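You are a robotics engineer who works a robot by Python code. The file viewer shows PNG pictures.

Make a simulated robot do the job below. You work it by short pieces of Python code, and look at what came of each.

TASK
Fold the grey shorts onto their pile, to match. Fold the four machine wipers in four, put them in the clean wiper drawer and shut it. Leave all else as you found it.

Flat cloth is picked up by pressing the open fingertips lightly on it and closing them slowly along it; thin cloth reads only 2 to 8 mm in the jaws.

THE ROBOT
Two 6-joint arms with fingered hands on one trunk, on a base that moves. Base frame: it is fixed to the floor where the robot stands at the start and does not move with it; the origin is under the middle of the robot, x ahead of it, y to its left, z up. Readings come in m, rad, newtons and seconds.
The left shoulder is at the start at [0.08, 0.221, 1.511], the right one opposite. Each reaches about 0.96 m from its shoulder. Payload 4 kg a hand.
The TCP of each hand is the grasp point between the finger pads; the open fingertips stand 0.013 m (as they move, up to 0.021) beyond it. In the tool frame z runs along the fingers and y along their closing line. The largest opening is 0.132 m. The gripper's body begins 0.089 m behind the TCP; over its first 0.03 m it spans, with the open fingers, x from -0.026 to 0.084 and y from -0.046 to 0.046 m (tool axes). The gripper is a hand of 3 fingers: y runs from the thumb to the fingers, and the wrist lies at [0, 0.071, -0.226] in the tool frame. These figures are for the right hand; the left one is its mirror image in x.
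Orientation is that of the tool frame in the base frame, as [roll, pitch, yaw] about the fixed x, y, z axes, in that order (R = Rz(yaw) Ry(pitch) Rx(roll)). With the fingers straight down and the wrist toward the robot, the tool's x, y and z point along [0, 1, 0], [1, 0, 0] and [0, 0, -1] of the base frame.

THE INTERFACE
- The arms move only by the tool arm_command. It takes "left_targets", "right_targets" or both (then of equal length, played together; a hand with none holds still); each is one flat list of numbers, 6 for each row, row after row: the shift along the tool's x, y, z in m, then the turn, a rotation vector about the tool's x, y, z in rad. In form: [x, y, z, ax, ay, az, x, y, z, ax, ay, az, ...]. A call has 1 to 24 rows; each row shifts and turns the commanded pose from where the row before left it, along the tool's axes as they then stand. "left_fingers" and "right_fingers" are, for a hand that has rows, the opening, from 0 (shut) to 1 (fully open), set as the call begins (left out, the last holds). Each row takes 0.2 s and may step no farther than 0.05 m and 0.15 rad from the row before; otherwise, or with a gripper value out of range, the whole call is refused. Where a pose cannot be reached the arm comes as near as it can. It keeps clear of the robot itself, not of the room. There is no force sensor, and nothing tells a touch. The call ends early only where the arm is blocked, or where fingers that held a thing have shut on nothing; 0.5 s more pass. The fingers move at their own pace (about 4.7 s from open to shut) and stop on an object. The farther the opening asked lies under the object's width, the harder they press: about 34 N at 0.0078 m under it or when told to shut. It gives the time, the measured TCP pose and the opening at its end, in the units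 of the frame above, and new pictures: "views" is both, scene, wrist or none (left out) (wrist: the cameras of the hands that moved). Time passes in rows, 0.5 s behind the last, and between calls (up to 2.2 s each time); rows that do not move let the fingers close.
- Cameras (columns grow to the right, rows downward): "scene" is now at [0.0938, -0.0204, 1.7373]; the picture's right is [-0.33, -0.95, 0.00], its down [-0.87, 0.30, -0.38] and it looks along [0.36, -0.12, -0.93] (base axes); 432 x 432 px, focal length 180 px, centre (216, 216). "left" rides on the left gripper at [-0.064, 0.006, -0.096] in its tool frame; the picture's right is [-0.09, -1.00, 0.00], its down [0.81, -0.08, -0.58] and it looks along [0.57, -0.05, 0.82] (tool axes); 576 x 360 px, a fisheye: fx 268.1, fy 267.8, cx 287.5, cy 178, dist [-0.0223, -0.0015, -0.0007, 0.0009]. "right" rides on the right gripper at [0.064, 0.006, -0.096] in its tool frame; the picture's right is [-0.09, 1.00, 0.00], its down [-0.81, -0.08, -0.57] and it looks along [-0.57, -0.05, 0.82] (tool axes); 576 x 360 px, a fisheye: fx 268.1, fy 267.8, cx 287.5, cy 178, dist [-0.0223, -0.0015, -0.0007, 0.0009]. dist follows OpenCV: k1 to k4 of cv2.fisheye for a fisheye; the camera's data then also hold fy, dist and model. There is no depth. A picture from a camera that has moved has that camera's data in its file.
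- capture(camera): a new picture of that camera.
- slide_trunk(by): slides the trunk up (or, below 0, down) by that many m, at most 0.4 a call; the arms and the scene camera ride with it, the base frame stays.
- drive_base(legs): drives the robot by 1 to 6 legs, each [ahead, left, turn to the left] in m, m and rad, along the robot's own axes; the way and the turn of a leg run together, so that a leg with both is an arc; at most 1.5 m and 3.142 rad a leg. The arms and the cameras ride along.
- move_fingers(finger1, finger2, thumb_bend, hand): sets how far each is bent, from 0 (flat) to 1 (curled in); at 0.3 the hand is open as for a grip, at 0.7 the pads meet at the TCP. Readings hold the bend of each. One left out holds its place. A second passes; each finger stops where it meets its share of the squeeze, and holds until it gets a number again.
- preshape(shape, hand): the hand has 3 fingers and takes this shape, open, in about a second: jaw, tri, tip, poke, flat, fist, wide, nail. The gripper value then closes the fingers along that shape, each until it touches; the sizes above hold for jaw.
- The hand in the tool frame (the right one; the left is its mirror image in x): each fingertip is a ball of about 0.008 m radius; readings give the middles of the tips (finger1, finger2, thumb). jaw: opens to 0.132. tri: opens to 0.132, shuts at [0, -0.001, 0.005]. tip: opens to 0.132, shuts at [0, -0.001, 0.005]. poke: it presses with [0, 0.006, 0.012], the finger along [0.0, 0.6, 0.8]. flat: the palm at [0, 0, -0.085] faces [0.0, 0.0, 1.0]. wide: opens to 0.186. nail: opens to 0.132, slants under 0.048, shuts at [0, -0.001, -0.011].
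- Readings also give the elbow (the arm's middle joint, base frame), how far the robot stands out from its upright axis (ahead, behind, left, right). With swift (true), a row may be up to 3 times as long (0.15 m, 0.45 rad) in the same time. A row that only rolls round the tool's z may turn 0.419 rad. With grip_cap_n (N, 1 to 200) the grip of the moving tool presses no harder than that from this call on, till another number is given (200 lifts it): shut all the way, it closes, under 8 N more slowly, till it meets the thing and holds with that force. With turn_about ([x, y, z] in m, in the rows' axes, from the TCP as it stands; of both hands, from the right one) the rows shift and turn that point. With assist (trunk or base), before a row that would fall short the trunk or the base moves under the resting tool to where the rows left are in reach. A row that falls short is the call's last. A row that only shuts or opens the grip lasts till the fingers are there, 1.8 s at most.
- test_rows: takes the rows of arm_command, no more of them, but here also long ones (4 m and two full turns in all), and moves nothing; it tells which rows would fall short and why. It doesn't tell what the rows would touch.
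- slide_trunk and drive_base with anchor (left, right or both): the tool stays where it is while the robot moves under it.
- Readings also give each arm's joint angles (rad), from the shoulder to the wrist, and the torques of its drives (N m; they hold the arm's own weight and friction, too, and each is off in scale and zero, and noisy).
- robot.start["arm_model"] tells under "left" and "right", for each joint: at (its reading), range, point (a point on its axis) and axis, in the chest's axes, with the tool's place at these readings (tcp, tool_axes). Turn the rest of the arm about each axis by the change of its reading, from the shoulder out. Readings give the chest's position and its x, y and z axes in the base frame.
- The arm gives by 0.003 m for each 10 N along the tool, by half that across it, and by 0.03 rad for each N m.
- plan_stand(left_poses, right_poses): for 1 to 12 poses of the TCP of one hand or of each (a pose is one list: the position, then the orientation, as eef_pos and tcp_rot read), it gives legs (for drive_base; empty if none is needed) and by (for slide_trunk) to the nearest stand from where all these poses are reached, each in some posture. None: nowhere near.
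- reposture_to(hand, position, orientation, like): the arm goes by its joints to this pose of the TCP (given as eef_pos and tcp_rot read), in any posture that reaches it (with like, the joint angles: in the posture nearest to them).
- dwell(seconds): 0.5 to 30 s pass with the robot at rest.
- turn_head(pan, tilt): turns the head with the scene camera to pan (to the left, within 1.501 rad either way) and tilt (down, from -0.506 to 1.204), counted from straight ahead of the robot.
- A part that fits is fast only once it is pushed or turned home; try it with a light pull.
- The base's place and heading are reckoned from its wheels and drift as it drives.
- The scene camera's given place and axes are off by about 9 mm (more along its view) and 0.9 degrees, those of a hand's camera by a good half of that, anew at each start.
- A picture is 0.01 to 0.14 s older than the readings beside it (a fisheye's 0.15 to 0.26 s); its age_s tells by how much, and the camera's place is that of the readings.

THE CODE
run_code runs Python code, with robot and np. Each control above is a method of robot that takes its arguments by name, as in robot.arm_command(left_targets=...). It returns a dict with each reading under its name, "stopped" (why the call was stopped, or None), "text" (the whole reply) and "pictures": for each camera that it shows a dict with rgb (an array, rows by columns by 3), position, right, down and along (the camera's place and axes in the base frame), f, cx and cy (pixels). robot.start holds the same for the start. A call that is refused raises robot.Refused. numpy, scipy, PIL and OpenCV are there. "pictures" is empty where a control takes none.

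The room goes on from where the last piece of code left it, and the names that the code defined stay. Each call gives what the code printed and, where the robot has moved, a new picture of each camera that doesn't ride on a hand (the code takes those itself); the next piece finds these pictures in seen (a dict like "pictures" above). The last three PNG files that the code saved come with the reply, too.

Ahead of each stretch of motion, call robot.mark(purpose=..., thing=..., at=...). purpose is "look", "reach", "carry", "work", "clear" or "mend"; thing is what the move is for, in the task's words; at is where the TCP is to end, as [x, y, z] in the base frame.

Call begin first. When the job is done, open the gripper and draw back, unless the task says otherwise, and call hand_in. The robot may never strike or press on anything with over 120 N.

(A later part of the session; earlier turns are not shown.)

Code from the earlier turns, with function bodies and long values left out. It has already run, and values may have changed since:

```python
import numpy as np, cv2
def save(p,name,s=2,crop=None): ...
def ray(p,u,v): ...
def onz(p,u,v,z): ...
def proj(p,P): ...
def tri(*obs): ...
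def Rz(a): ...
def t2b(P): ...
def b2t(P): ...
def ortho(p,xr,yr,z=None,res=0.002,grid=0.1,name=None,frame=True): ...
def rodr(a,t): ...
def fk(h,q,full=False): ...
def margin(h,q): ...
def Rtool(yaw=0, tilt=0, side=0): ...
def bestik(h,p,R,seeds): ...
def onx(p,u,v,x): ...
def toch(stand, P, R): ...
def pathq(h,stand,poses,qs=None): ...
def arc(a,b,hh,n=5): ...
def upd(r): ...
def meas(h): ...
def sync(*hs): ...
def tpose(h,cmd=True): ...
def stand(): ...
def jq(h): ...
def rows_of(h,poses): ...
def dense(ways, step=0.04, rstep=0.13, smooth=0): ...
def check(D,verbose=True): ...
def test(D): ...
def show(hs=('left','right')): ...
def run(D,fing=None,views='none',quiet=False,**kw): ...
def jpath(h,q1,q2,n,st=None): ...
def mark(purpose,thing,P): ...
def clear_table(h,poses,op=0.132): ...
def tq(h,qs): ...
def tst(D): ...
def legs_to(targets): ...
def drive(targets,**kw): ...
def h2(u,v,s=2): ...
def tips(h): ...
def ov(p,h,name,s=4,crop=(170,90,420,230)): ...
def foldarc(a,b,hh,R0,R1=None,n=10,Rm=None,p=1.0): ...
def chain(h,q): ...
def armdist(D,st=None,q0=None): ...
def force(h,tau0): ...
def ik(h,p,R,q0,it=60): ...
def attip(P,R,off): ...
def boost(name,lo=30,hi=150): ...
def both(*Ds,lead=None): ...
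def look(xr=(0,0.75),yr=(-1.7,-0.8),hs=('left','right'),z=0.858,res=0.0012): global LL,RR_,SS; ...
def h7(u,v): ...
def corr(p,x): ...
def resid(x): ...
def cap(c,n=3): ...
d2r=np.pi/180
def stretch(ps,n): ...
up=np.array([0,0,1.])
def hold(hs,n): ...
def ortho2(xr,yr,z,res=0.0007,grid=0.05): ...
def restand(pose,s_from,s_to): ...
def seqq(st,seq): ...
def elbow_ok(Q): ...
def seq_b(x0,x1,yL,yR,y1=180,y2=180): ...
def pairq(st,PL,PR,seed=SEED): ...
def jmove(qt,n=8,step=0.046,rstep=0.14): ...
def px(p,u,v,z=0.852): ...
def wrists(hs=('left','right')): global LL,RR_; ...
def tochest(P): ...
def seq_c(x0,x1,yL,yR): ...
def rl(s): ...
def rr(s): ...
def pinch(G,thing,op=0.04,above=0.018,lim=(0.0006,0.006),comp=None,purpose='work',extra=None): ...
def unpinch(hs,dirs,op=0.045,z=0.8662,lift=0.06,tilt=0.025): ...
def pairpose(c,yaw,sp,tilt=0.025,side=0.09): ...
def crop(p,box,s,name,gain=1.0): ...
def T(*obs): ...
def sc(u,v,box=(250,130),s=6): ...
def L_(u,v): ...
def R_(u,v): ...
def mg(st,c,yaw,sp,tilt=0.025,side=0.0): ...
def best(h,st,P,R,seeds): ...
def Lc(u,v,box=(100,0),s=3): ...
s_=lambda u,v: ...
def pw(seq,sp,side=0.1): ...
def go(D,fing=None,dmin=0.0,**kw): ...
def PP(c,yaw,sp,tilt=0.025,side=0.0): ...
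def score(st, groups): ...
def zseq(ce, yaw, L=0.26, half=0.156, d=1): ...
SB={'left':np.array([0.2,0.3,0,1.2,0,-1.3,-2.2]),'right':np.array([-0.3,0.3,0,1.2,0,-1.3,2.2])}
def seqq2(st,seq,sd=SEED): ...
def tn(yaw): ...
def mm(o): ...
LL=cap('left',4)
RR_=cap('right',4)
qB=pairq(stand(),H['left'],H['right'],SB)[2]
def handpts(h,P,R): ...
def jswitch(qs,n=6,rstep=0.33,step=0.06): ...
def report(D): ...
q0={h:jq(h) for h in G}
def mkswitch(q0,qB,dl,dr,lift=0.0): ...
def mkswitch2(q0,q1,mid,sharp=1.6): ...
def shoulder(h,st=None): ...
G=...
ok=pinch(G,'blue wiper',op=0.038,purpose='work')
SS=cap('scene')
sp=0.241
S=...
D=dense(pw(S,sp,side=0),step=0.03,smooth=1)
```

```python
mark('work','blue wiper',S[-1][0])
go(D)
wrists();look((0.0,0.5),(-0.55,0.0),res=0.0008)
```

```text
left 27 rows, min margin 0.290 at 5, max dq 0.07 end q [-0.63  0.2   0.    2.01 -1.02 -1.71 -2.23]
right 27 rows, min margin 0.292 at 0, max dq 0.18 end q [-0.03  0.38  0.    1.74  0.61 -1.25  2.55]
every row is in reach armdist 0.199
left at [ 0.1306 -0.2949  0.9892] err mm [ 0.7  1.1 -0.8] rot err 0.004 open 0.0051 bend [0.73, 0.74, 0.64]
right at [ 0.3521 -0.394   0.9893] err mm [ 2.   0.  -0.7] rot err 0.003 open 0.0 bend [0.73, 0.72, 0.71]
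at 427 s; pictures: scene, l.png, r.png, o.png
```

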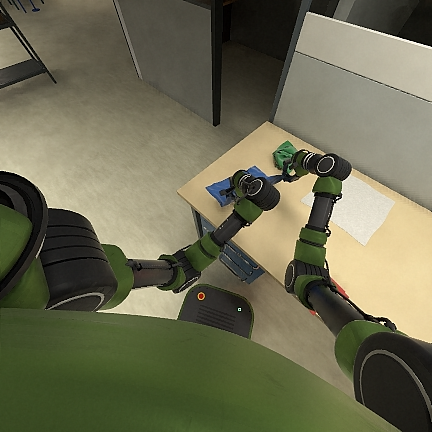

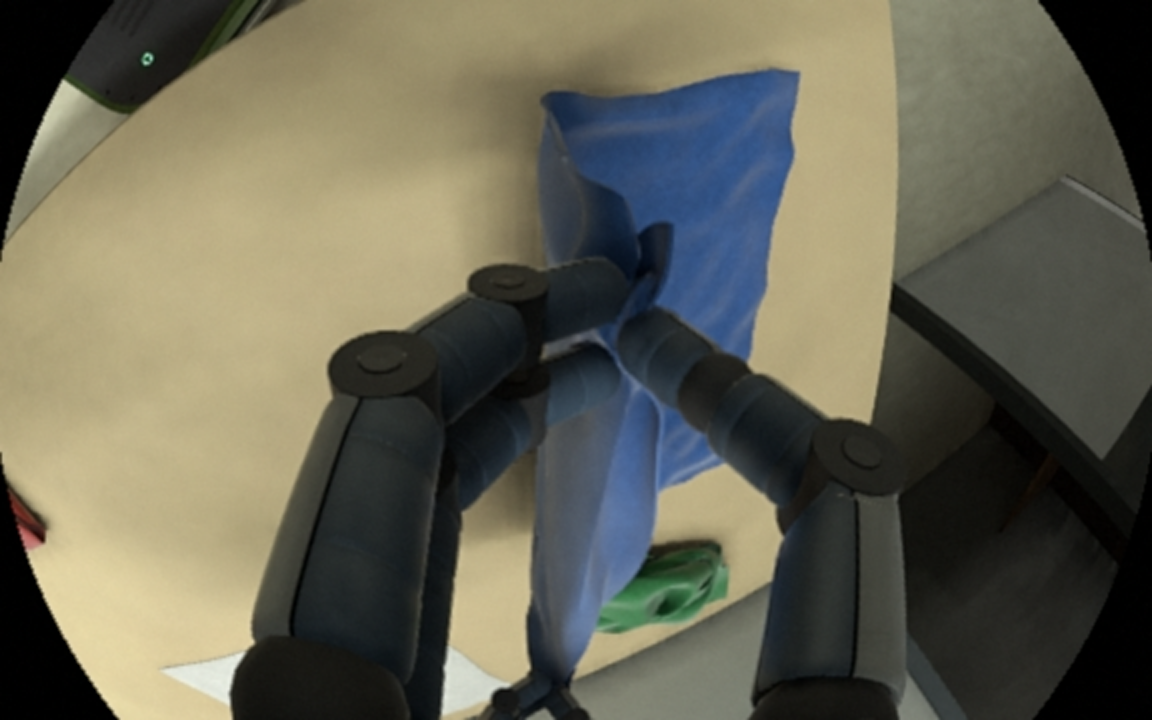

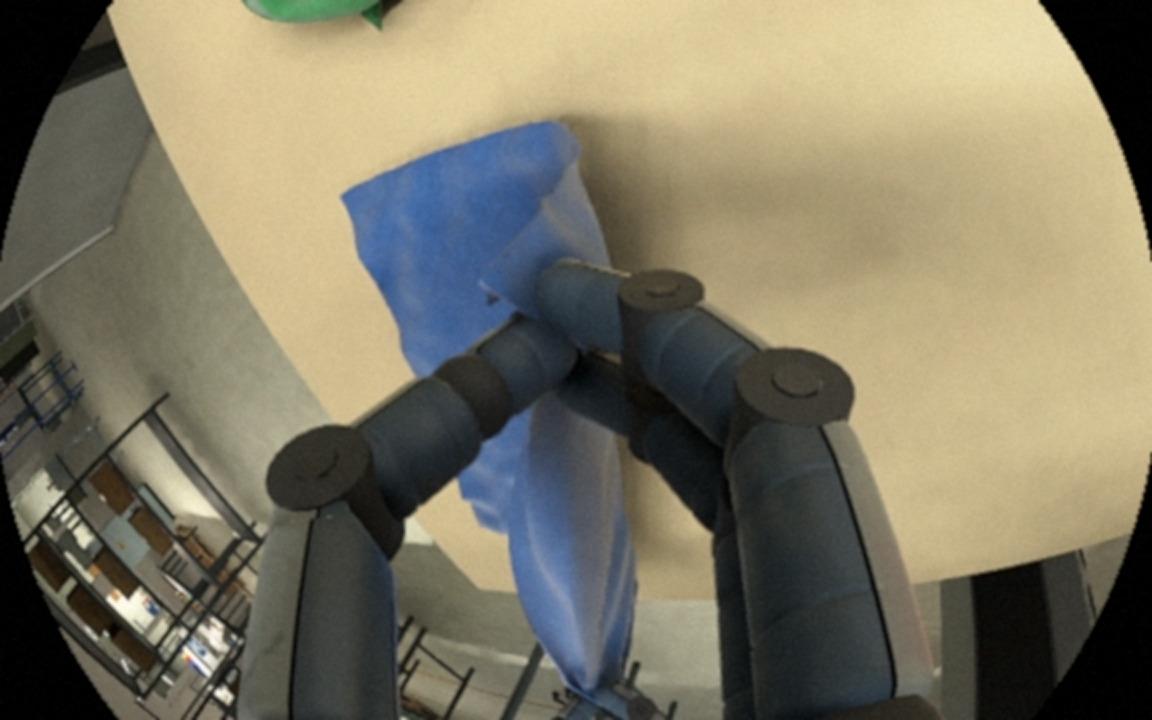

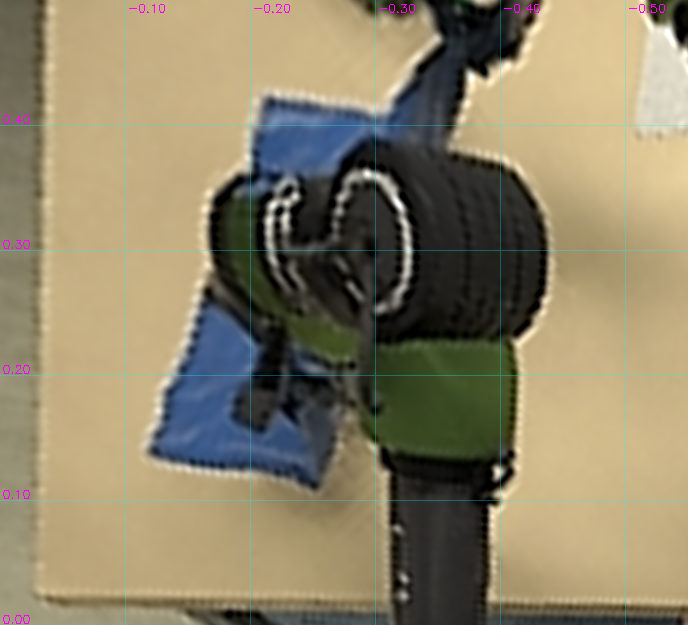

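```python
Cc=px(LL,799,72);Dc=px(RR_,342,196);print(Cc.round(3),Dc.round(3),np.linalg.norm(Cc-Dc))
def back_half(Cl,Cr,sp,off=0.048,b=0.1525,tilt=-0.42,z0=0.857,zend=0.881,side=0.0):
    # Cl,Cr: lower free corners on the left / right hand's side; thumb side leads
    m=(Cl+Cr)/2;m[2]=0;n=(Cl-Cr);n[2]=0;n/=np.linalg.norm(n);t=np.array([n[1],-n[0],0]);yaw=np.degrees(np.arctan2(-t[1],-t[0]))%360
    R=b-off
    S=[(m-t*s+up*z,yaw,tl) for s,z,tl in [(b+0.004,z0+R+0.008,-0.35),(b-0.3*R,z0+0.86*R,-0.36),(b-0.6*R,z0+0.58*R,-0.38),(off+0.12*R,zend+0.010,-0.4),(off,zend,tilt)]]
    return S,t,yaw
S,t,yaw=back_half(Cc,Dc,sp);print(yaw,[s[0].round(3) for s in S])
D=dense(pw(S,sp,side=0),step=0.018,smooth=1)
mark('work','blue wiper',S[-1][0])
go(D)
wrists()
```

```text
[ 0.144 -0.111  0.852] [ 0.425 -0.205  0.852] 0.29643092180624664
251.442147728034 [array([ 0.235, -0.306,  0.97 ]), array([ 0.246, -0.273,  0.947]), array([ 0.256, -0.243,  0.918]), array([ 0.265, -0.215,  0.891]), array([ 0.269, -0.203,  0.881])]
left 11 rows, min margin 0.299 at 0, max dq 0.05 end q [-0.36  0.16  0.    1.68 -1.01 -1.34 -2.01]
right 11 rows, min margin 0.482 at 0, max dq 0.10 end q [-0.2   0.63  0.    0.97  0.83 -0.75  2.18]
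every row is in reach armdist 0.191
left at [ 0.156  -0.1635  0.8798] err mm [ 1.   1.4 -1.2] rot err 0.004 open 0.0051 bend [0.73, 0.74, 0.64]
right at [ 0.3855 -0.2415  0.8797] err mm [ 2.   0.1 -1.3] rot err 0.003 open 0.0 bend [0.73, 0.72, 0.71]
at 429 s; pictures: scene, l.png, r.png
```

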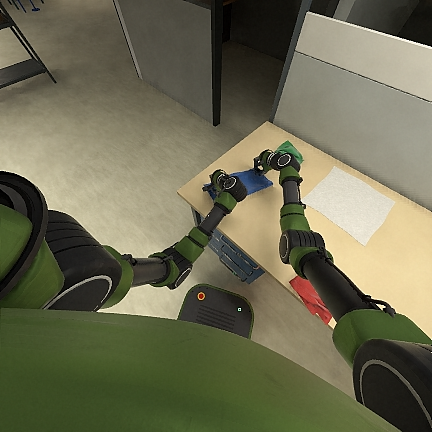

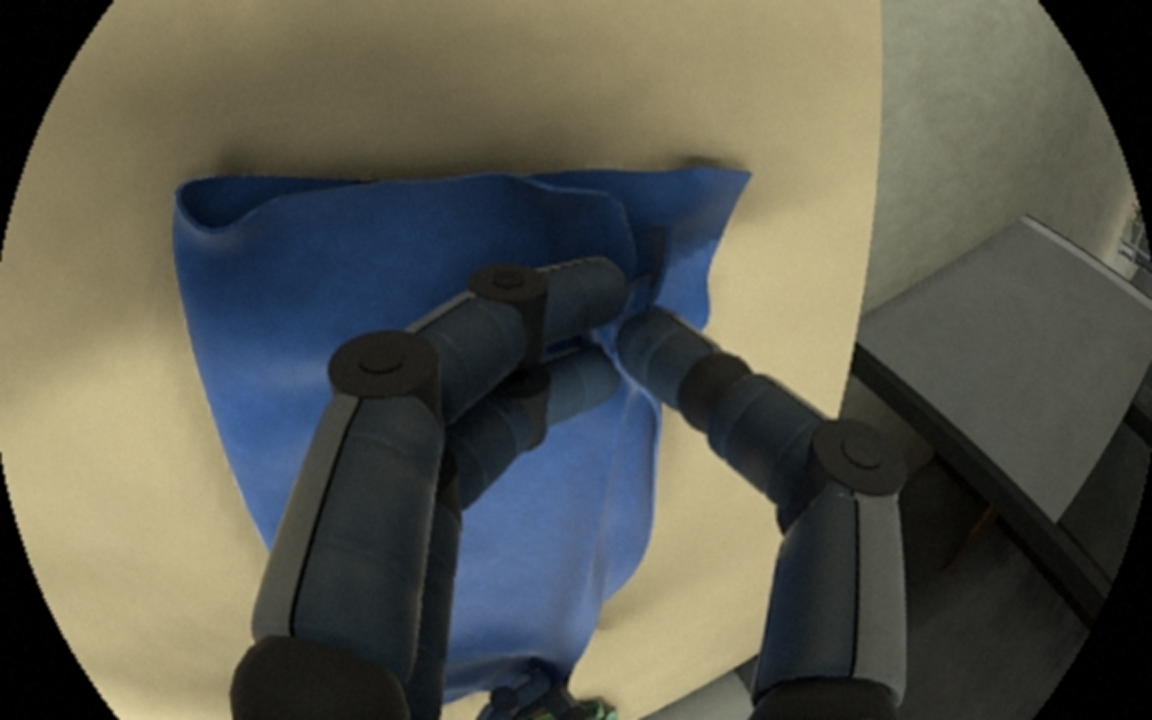

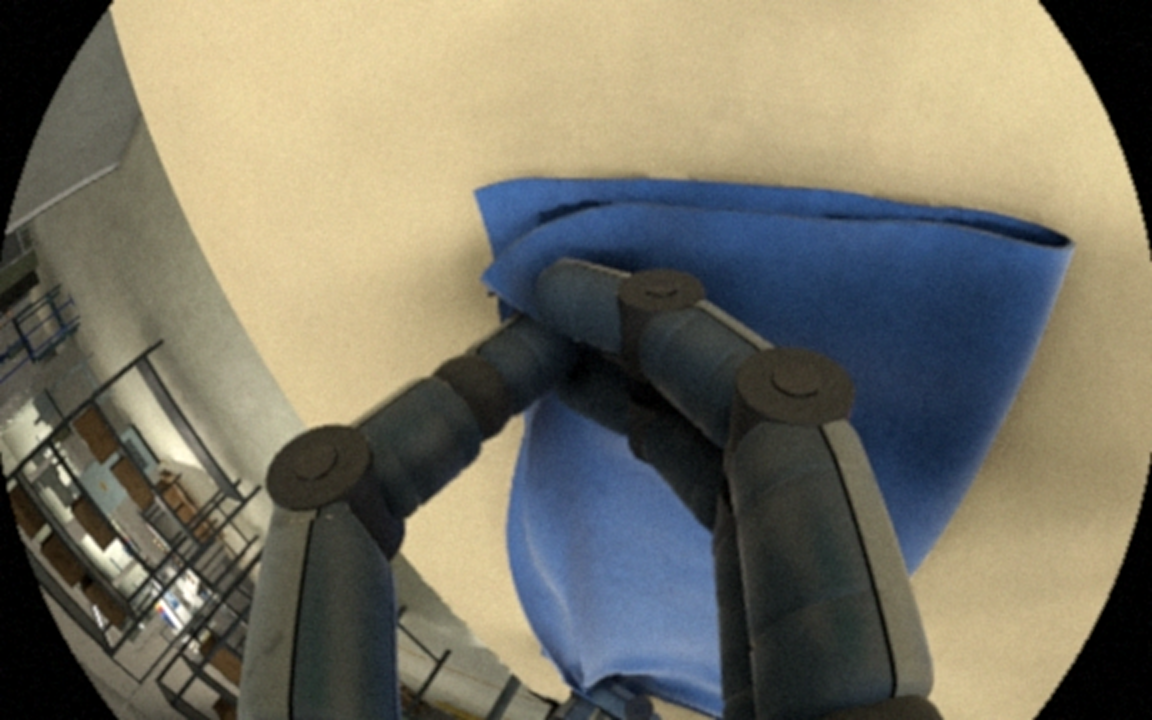

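```python
print(px(LL,750,173).round(3),px(RR_,475,189).round(3),px(LL,177,195,0.858).round(3),px(RR_,1073,244,0.856).round(3))
def letgo(c,yaw,sp,op=0.038,tilt=-0.42,side=0.0,fwd=0.001):
    t,n=tn(yaw)
    D2=pw([(c+up*0.0005*i+t*fwd*i,yaw,tilt) for i in range(1,6)]+[(c+up*d+t*(e+5*fwd),yaw,tilt) for d,e in ((0.015,0.002),(0.035,-0.003),(0.06,-0.015),(0.085,-0.03))],sp,side=side)
    return go(D2,fing={'left':op,'right':op})
mark('clear','blue wiper',S[-1][0]+0.085*up)
letgo(S[-1][0],yaw,sp)
wrists();ortho2((0.06,0.48),(-0.40,-0.06),0.855,res=0.0006)
```

```text
[ 0.15  -0.091  0.852] [ 0.421 -0.212  0.852] [ 0.096 -0.228  0.858] [ 0.381 -0.353  0.856]
left 9 rows, min margin 0.490 at 8, max dq 0.07 end q [-0.41  0.2   0.    1.89 -1.   -1.52 -2.19]
right 9 rows, min margin 0.592 at 8, max dq 0.12 end q [-0.18  0.58  0.    1.31  0.68 -0.98  2.41]
every row is in reach armdist 0.198
left at [ 0.1478 -0.1873  0.9646] err mm [ 0.7  1.2 -1.4] rot err 0.004 open 0.0377 bend [0.58, 0.59, 0.59]
right at [ 0.3773 -0.2648  0.9641] err mm [ 1.8  0.5 -1.9] rot err 0.003 open 0.0384 bend [0.58, 0.58, 0.58]
at 432 s; pictures: scene, l.png, r.png, o2.png
```

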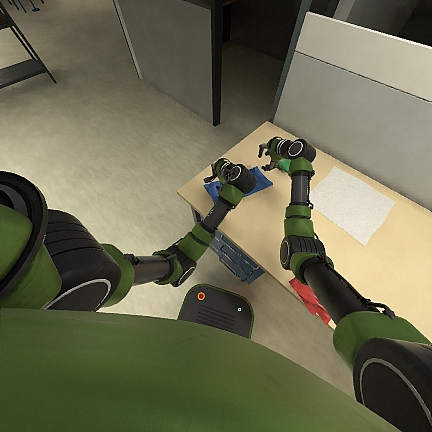

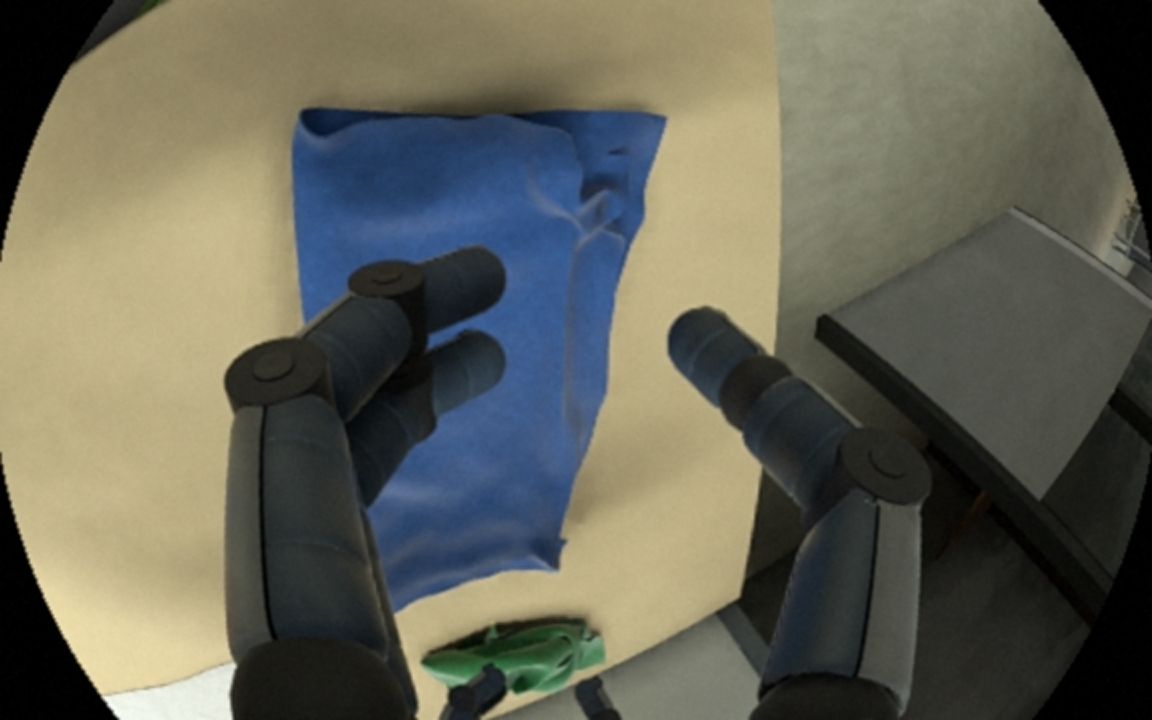

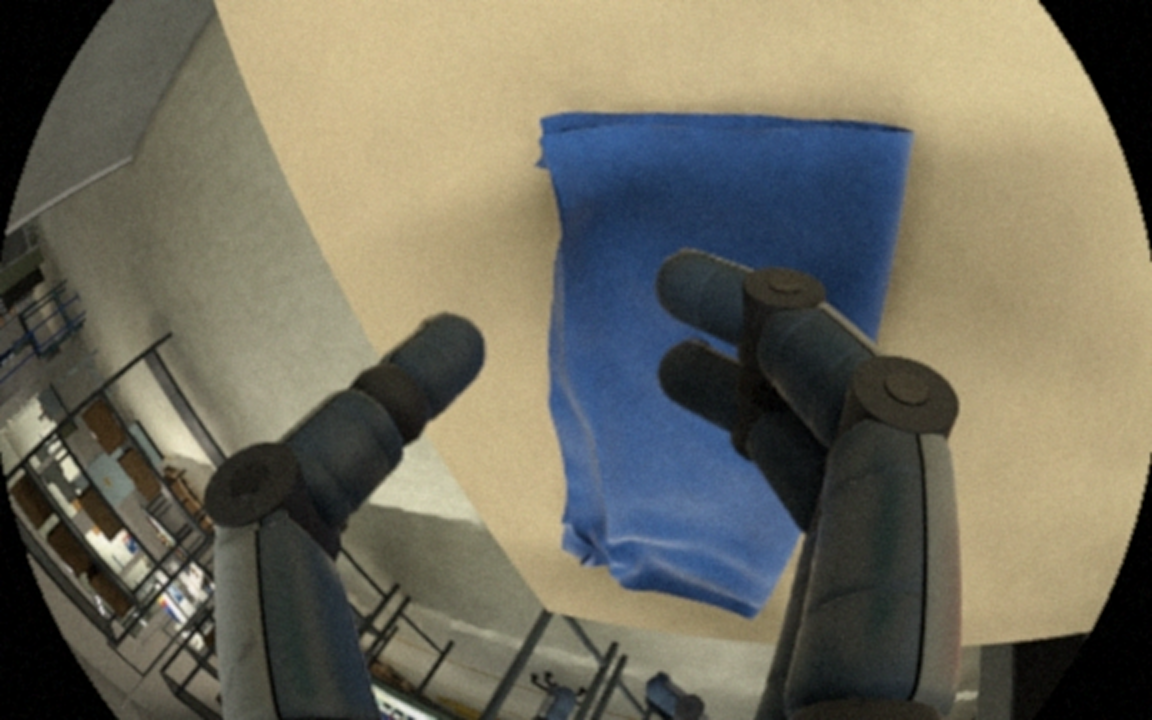

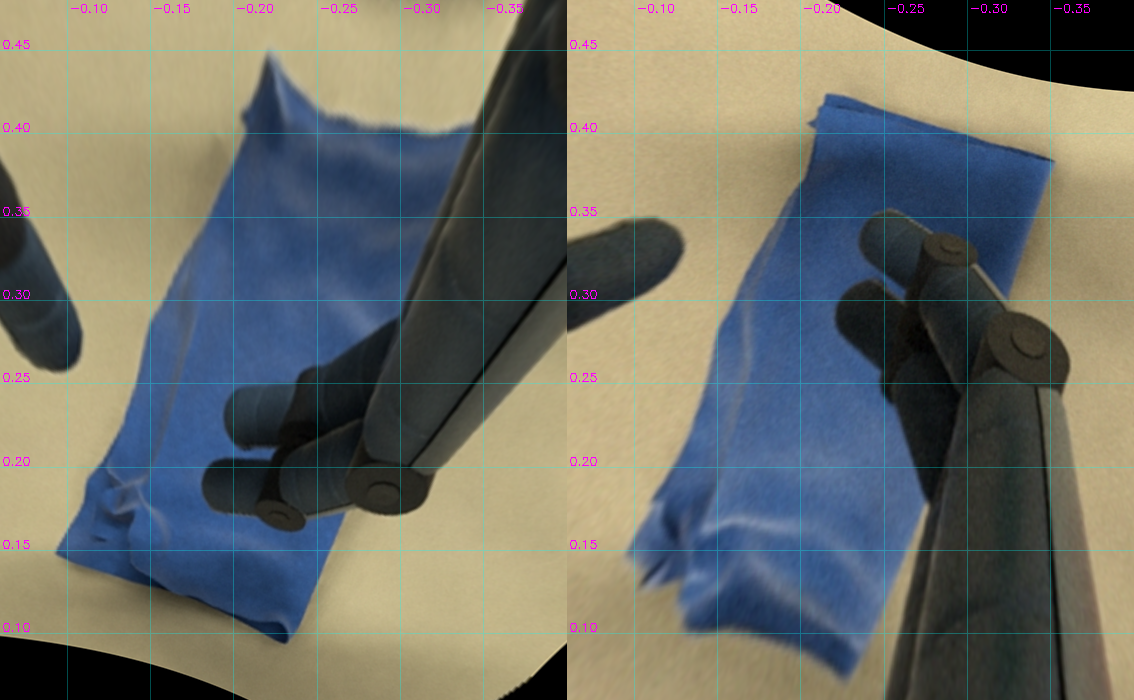

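```python
Fl=px(RR_,541,122,0.856);Fr=px(RR_,913,131,0.856);print(Fl.round(3),Fr.round(3))
def endgrip(Fl,Fr,inset=0.024,edge=0.022,z=0.8632,side=0.05,tilt=0.05):
    n=Fl-Fr;n[2]=0;n/=np.linalg.norm(n);t=np.array([n[1],-n[0],0]);yaw=np.arctan2(-t[1],-t[0])
    a=Fl-inset*n-edge*t;b=Fr+inset*n-edge*t;a[2]=b[2]=z
    return {'left':(a,Rtool(yaw,tilt,side)),'right':(b,Rtool(yaw,tilt,-side))},np.degrees(yaw)%360,np.linalg.norm(a-b)
G,y2,sp=endgrip(Fl,Fr);print(y2,sp)
for st in [(-0.29,-0.50,0.2,1.365),(-0.29,-0.47,0.2,1.365),(-0.295,-0.48,0.3,1.365)]:
    Z=[((0.33,-0.25,1.05),168,-0.35),((0.25,-0.14,1.17),178,-0.6),((0.22,-0.13,1.11),180,-0.55),((0.05,-0.13,0.99),180,-0.35),((0.175,-0.13,0.885),180,-0.42)]
    print(st,seqq2(st,[(G['left'],G['right'])]+[PP(c,y,sp,tl,0.05) for c,y,tl in Z]))
```

```text
[ 0.422 -0.216  0.856] [ 0.384 -0.353  0.856]
164.12417838896468 0.09438481177580907
(-0.29, -0.5, 0.2, 1.365) [(0.27, 0.97, 0.09), (0.17, 1.57, 0.09), (0.1, 1.57, 0.09), (0.17, 1.57, 0.09), (0.12, 1.62, 0.09), (0.57, 1.26, 0.09)]
(-0.29, -0.47, 0.2, 1.365) [(0.22, 1.06, 0.09), (0.12, 1.67, 0.09), (0.06, 1.69, 0.09), (0.13, 1.68, 0.09), (0.06, 1.73, 0.09), (0.5, 1.39, 0.09)]
(-0.295, -0.48, 0.3, 1.365) [(0.26, 0.86, 0.09), (0.14, 1.72, 0.09), (0.07, 1.73, 0.09), (0.13, 1.72, 0.09), (0.12, 1.75, 0.09), (0.48, 1.43, 0.09)]
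at 432 s; pictures: none, as the robot has not moved
```

```python
mark('reach','blue wiper',G['left'][0])
drive([(-0.295,-0.51,0.2)])
H={h:(G[h][0]+0.085*up,Rtool(y2*d2r,-0.05,0.05 if h=='left' else -0.05)) for h in G}
q0={h:jq(h) for h in G};qA=pairq(stand(),H['left'],H['right'])[2]
print({h:tpose(h)[0].round(3) for h in G})
for ml,mr in [((0.3,-0.14,1.0),(0.38,-0.48,1.0)),((0.3,-0.12,1.0),(0.34,-0.5,1.0))]:
    D=jswitch(mkswitch2(q0,qA,{'left':ml,'right':mr}),n=1,step=0.06,rstep=0.32);report(D)
    print(np.round([min(np.linalg.norm(handpts('left',*a)[:,None]-handpts('right',*b)[None],axis=2).ravel()) for a,b in zip(D['left'],D['right'])],2))
```

```text
stopped None stand [-0.297 -0.511  0.203  1.365]
{'left': array([ 0.244, -0.239,  0.965]), 'right': array([ 0.448, -0.371,  0.964])}
rows 20 lowest 0.934 hand gap 0.093 armdist 0.094
[0.23 0.2  0.18 0.19 0.22 0.2  0.2  0.17 0.15 0.15 0.15 0.18 0.22 0.23
 0.23 0.21 0.18 0.16 0.15 0.09]
rows 20 lowest 0.934 hand gap 0.093 armdist 0.094
[0.22 0.2  0.19 0.21 0.25 0.24 0.24 0.19 0.18 0.18 0.19 0.23 0.25 0.26
 0.26 0.25 0.21 0.19 0.16 0.09]
at 434 s; pictures: scene
```

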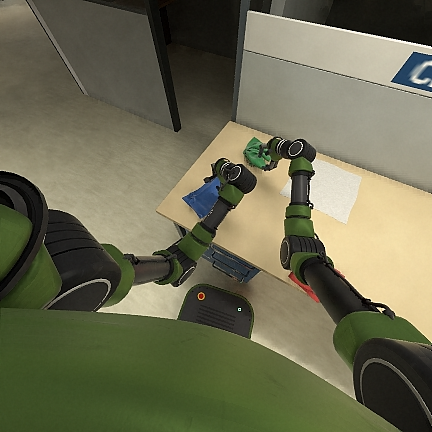

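```python
t,n=tn(y2)
H={h:(G[h][0]+0.085*up+n*(0.03 if h=='left' else -0.03),Rtool(y2*d2r,-0.05,0.05 if h=='left' else -0.05)) for h in G}
qA=pairq(stand(),H['left'],H['right'])[2]
D=jswitch(mkswitch2(q0,qA,{'left':(0.32,-0.16,1.0),'right':(0.38,-0.46,1.0)}),n=1,step=0.06,rstep=0.32);report(D)
r=go(D,swift=True,dmin=0.12)
wrists();ortho2((0.26,0.50),(-0.42,-0.14),0.856,res=0.0005)
```

```text
rows 19 lowest 0.934 hand gap 0.103 armdist 0.154
left 19 rows, min margin 0.304 at 18, max dq 0.37 end q [-0.02  0.67  0.    1.22  0.36 -1.23  2.7 ]
right 19 rows, min margin 0.573 at 18, max dq 0.30 end q [-0.48  0.63  0.    1.3  -0.57 -1.43 -2.23]
every row is in reach armdist 0.154
left at [ 0.4035 -0.2038  0.9477] err mm [ 0.5  0.1 -0.5] rot err 0.005 open 0.0377 bend [0.58, 0.59, 0.59]
right at [ 0.3609 -0.3518  0.9469] err mm [ 0.2  0.6 -1.3] rot err 0.004 open 0.0384 bend [0.58, 0.58, 0.58]
at 439 s; pictures: scene, l.png, r.png, o2.png
```

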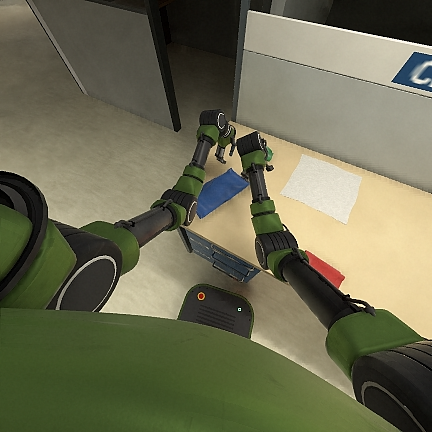

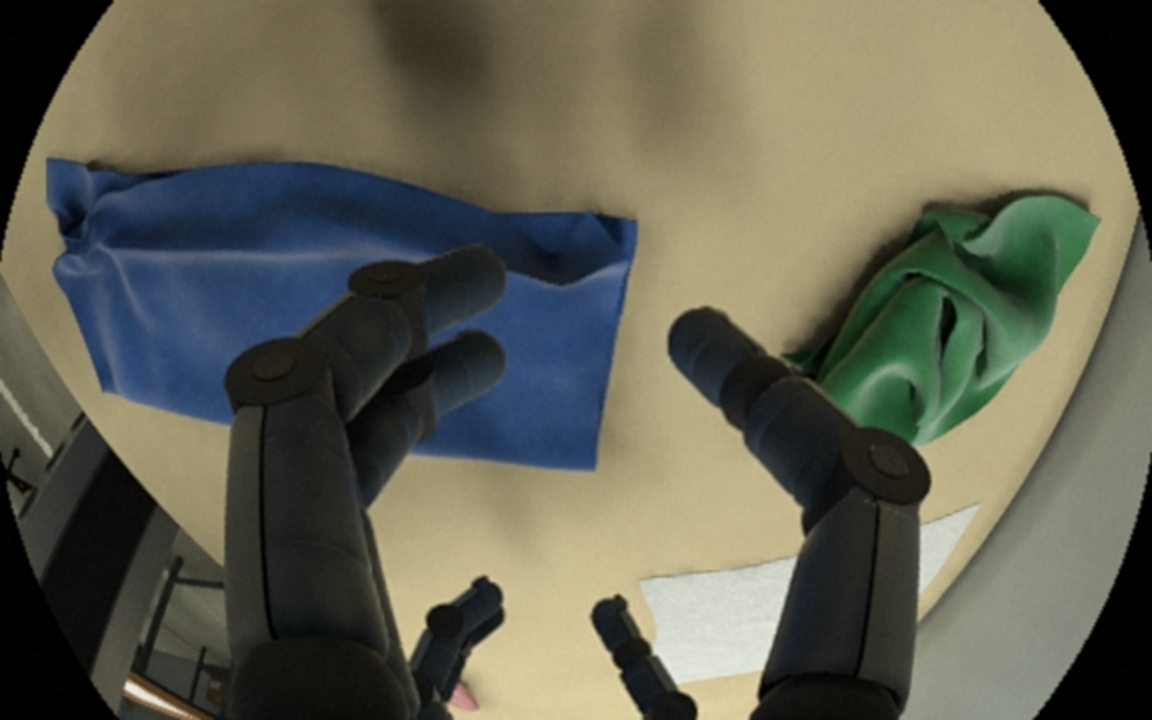

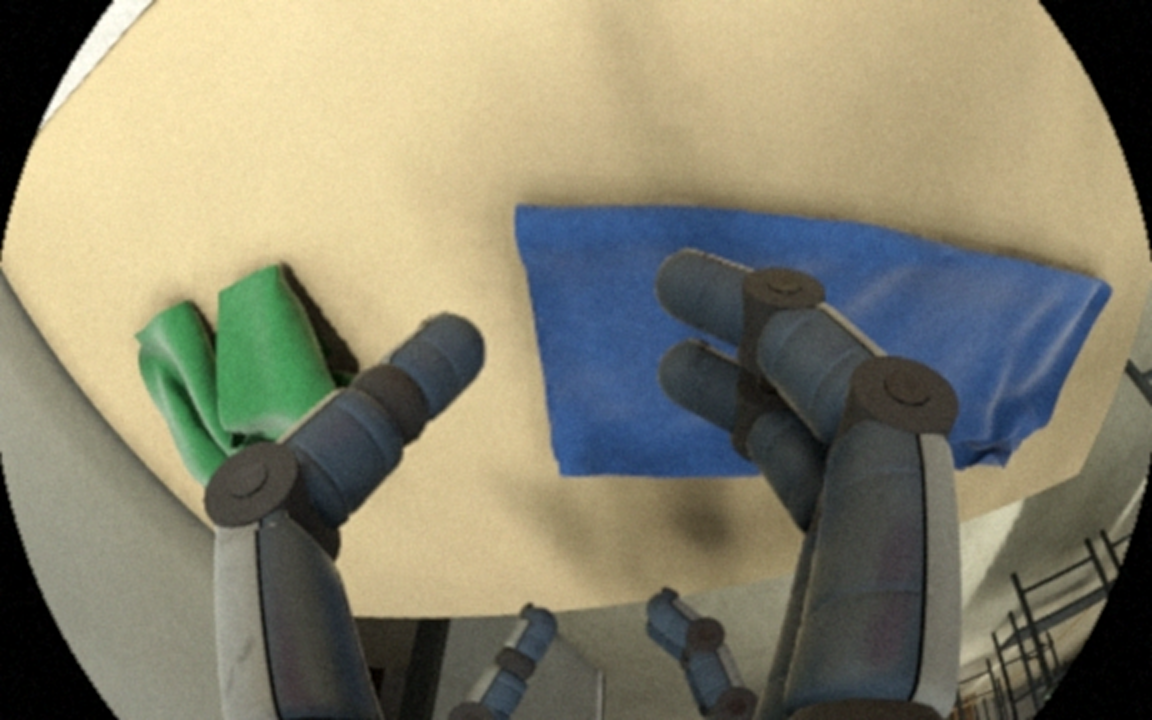

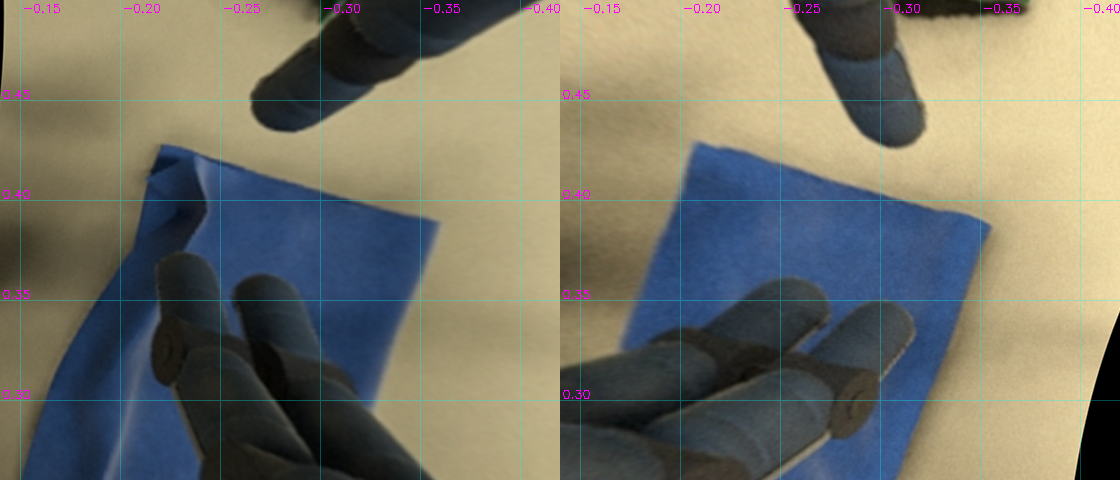

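```python
Fl=np.array([0.427,-0.22,0.856]);Fr=np.array([0.388,-0.356,0.856])
G,y2,sp=endgrip(Fl,Fr,inset=0.024,edge=0.031,z=0.8628,side=0.04,tilt=0.025);print(y2,sp)
ok=pinch(G,'blue wiper',op=0.038,purpose='work')
if ok:
    c=(G['left'][0]+G['right'][0])/2;t,n=tn(y2)
    go(dense(pw([(c+0.03*up-0.003*t,y2,-0.05),(c+0.08*up-0.02*t,y2,-0.2)],sp,side=0.04),step=[0.012,0.025]))
wrists()
```

```text
163.99897714615403 0.09348144754701933
left at [ 0.3911 -0.2341  0.8656] err mm [0.5 0.4 2.8] rot err 0.006 open 0.0377 bend [0.59, 0.59, 0.59]
right at [ 0.3655 -0.3237  0.8651] err mm [0.7 0.7 2.3] rot err 0.006 open 0.0388 bend [0.58, 0.58, 0.58]
left at [ 0.3914 -0.2352  0.8659] err mm [ 0.8 -0.6  3.1] rot err 0.006 open 0.0 bend [0.68, 0.7, 0.7]
right at [ 0.366  -0.3223  0.8659] err mm [1.2 2.1 3.1] rot err 0.009 open 0.0 bend [0.7, 0.71, 0.71]
held? {'left': True, 'right': True}
left 6 rows, min margin 0.296 at 3, max dq 0.10 end q [-0.03  0.48  0.    1.5   0.41 -1.17  2.71]
right 6 rows, min margin 0.624 at 5, max dq 0.08 end q [-0.59  0.61  0.    1.28 -0.75 -1.38 -2.11]
every row is in reach armdist 0.093
left at [ 0.372  -0.2302  0.9418] err mm [ 0.6 -1.2 -1. ] rot err 0.006 open 0.0 bend [0.69, 0.7, 0.7]
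right at [ 0.3461 -0.3185  0.9415] err mm [ 0.5  0.4 -1.3] rot err 0.004 open 0.0 bend [0.71, 0.71, 0.72]
at 447 s; pictures: scene, l.png, r.png
```

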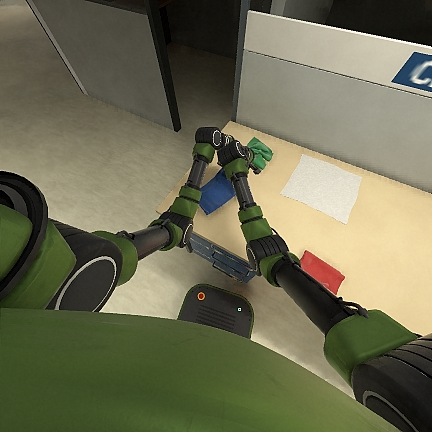

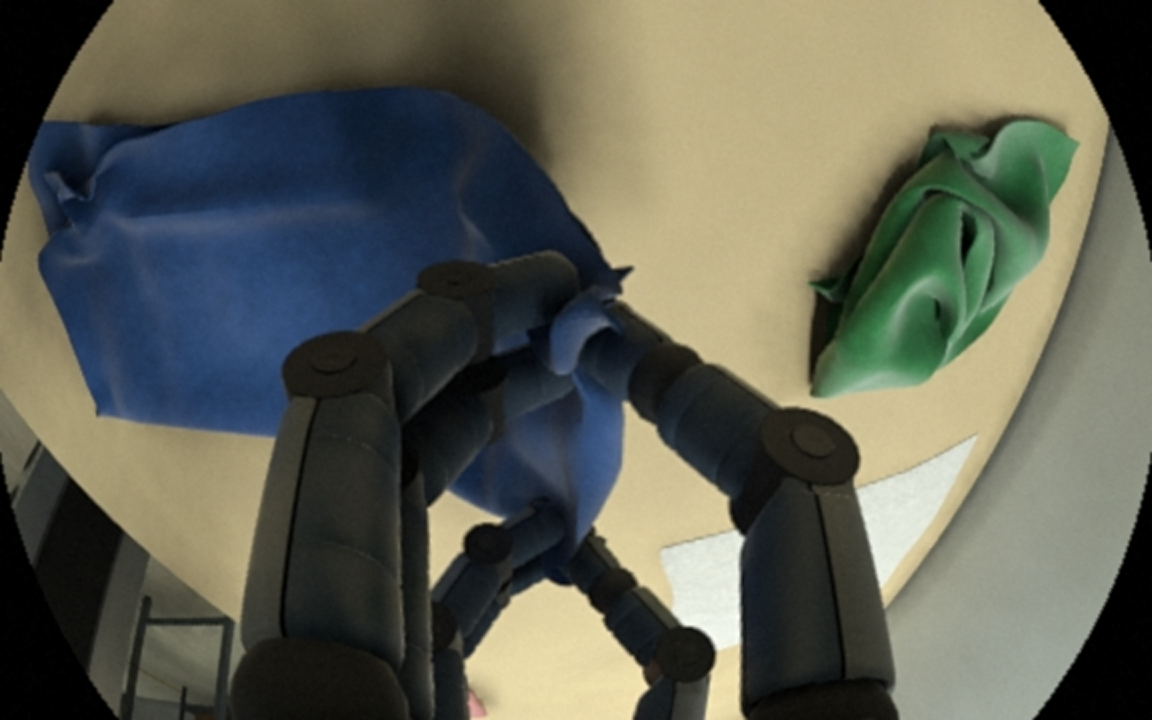

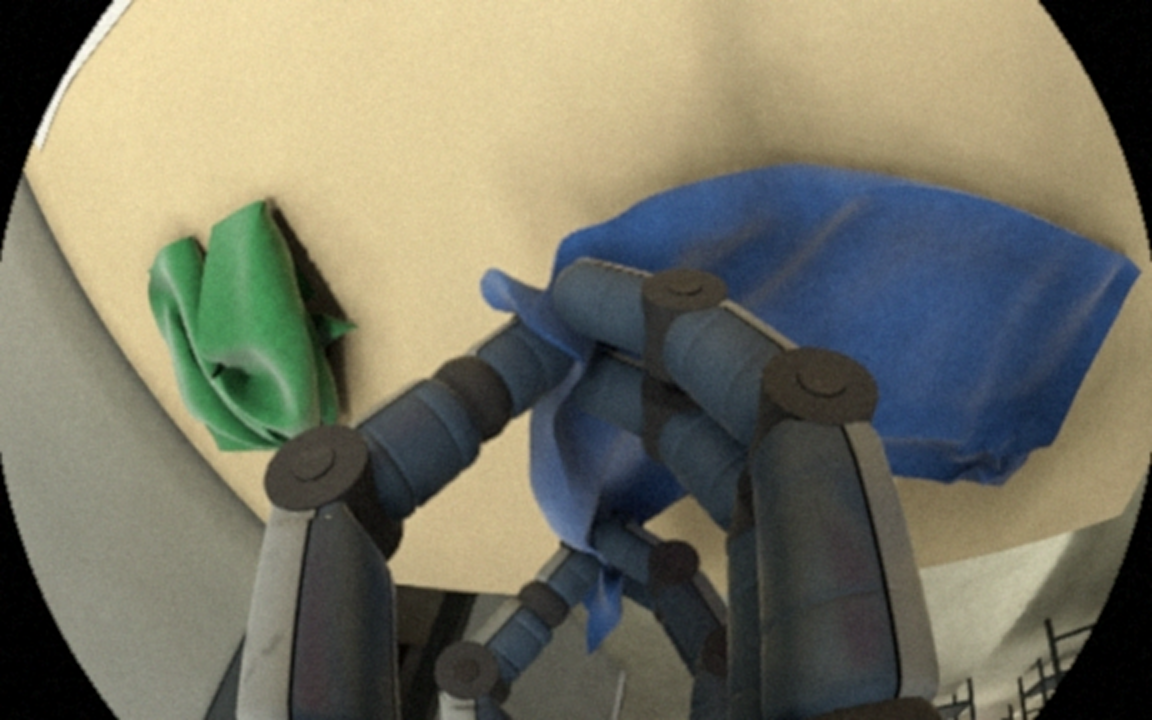

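```python
S=[((0.31,-0.235,1.06),168,-0.45),((0.265,-0.16,1.165),178,-0.65)]
mark('work','blue wiper',S[-1][0])
go(dense(pw(S,sp,side=0.04),step=0.028,smooth=1))
wrists();SS=cap('scene');crop(SS,(150,100,280,230),6,'s.png',1.4)
```

```text
left 10 rows, min margin 0.119 at 9, max dq 0.10 end q [ 0.29  0.37  0.    2.22  0.56 -1.32  2.88]
right 10 rows, min margin 0.535 at 4, max dq 0.06 end q [-0.92  0.72  0.    1.56 -1.1  -1.39 -2.34]
every row is in reach armdist 0.093
left at [ 0.2678 -0.1134  1.1638] err mm [ 1.1 -0.1 -1.2] rot err 0.007 open 0.0 bend [0.69, 0.7, 0.7]
right at [ 0.2631 -0.2054  1.163 ] err mm [-0.3  1.3 -2. ] rot err 0.005 open 0.0 bend [0.71, 0.71, 0.72]
at 451 s; pictures: scene, l.png, r.png, s.png
```

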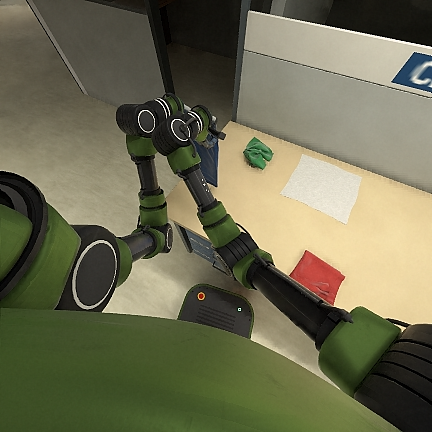

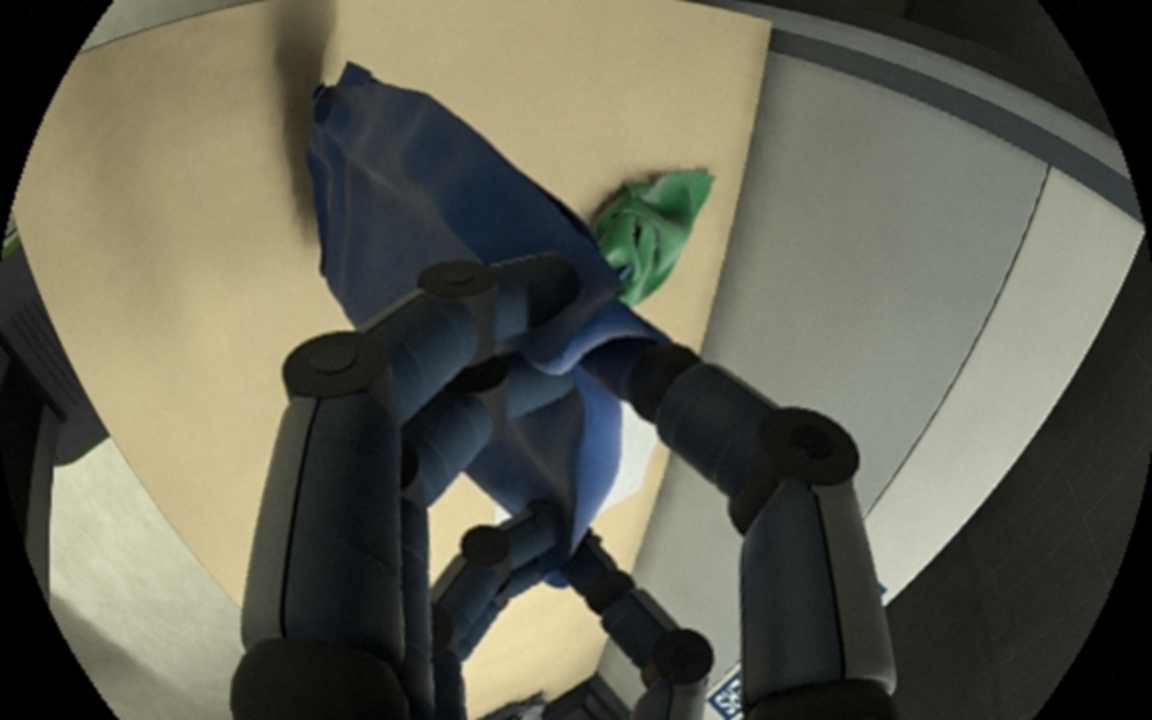

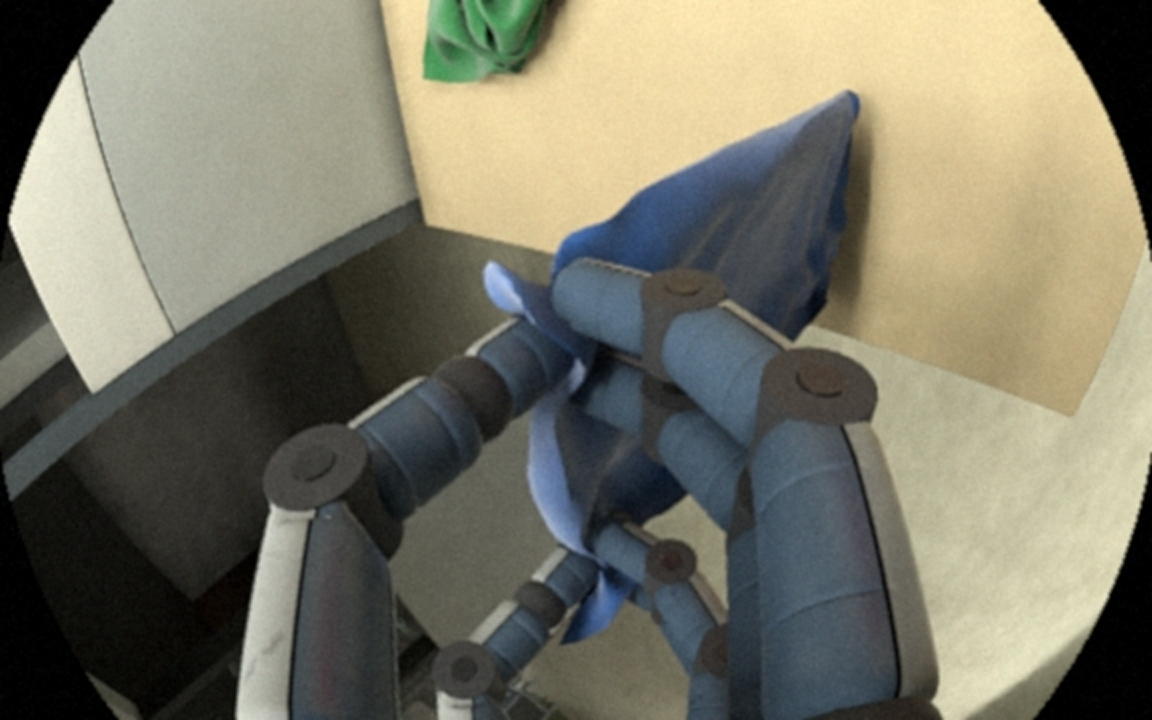

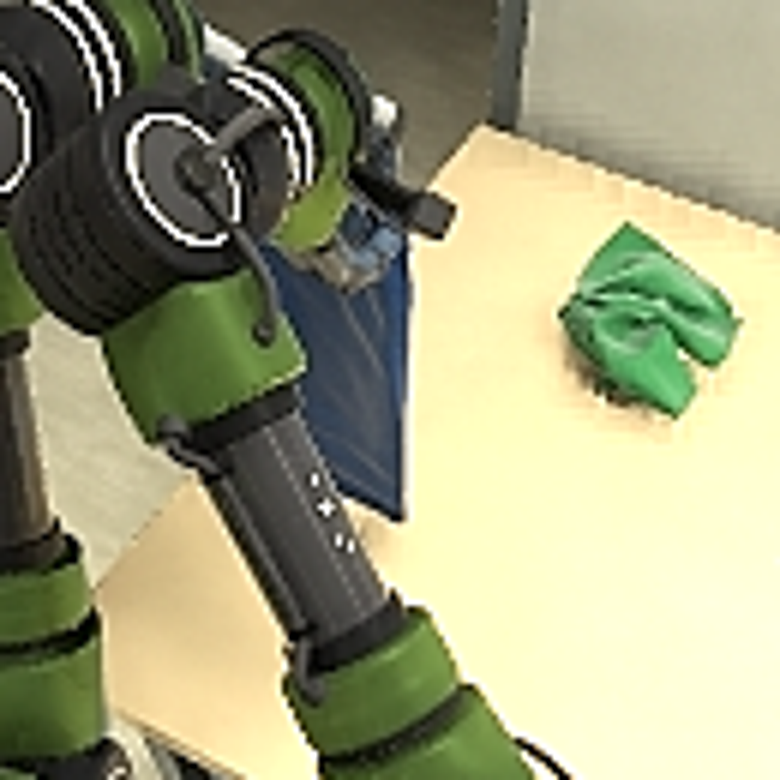

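```python
S=[((0.245,-0.15,1.132),179,-0.62),((0.19,-0.14,1.095),180,-0.55),((0.05,-0.135,0.988),181,-0.38)]
mark('work','blue wiper',S[-1][0])
go(dense(pw(S,sp,side=0.04),step=0.024,smooth=1))
wrists()
```

```text
left 12 rows, min margin 0.132 at 11, max dq 0.05 end q [ 0.68 -0.2   0.    2.43  0.77 -1.43  2.51]
right 12 rows, min margin 0.373 at 11, max dq 0.03 end q [-1.22  0.47  0.    1.58 -1.04 -1.63 -2.04]
every row is in reach armdist 0.088
left at [ 0.0502 -0.0886  0.9871] err mm [ 1.  -0.4 -0.9] rot err 0.008 open 0.0 bend [0.69, 0.7, 0.7]
right at [ 0.0509 -0.1805  0.987 ] err mm [ 0.   1.2 -1. ] rot err 0.006 open 0.0 bend [0.71, 0.71, 0.72]
at 455 s; pictures: scene, l.png, r.png
```

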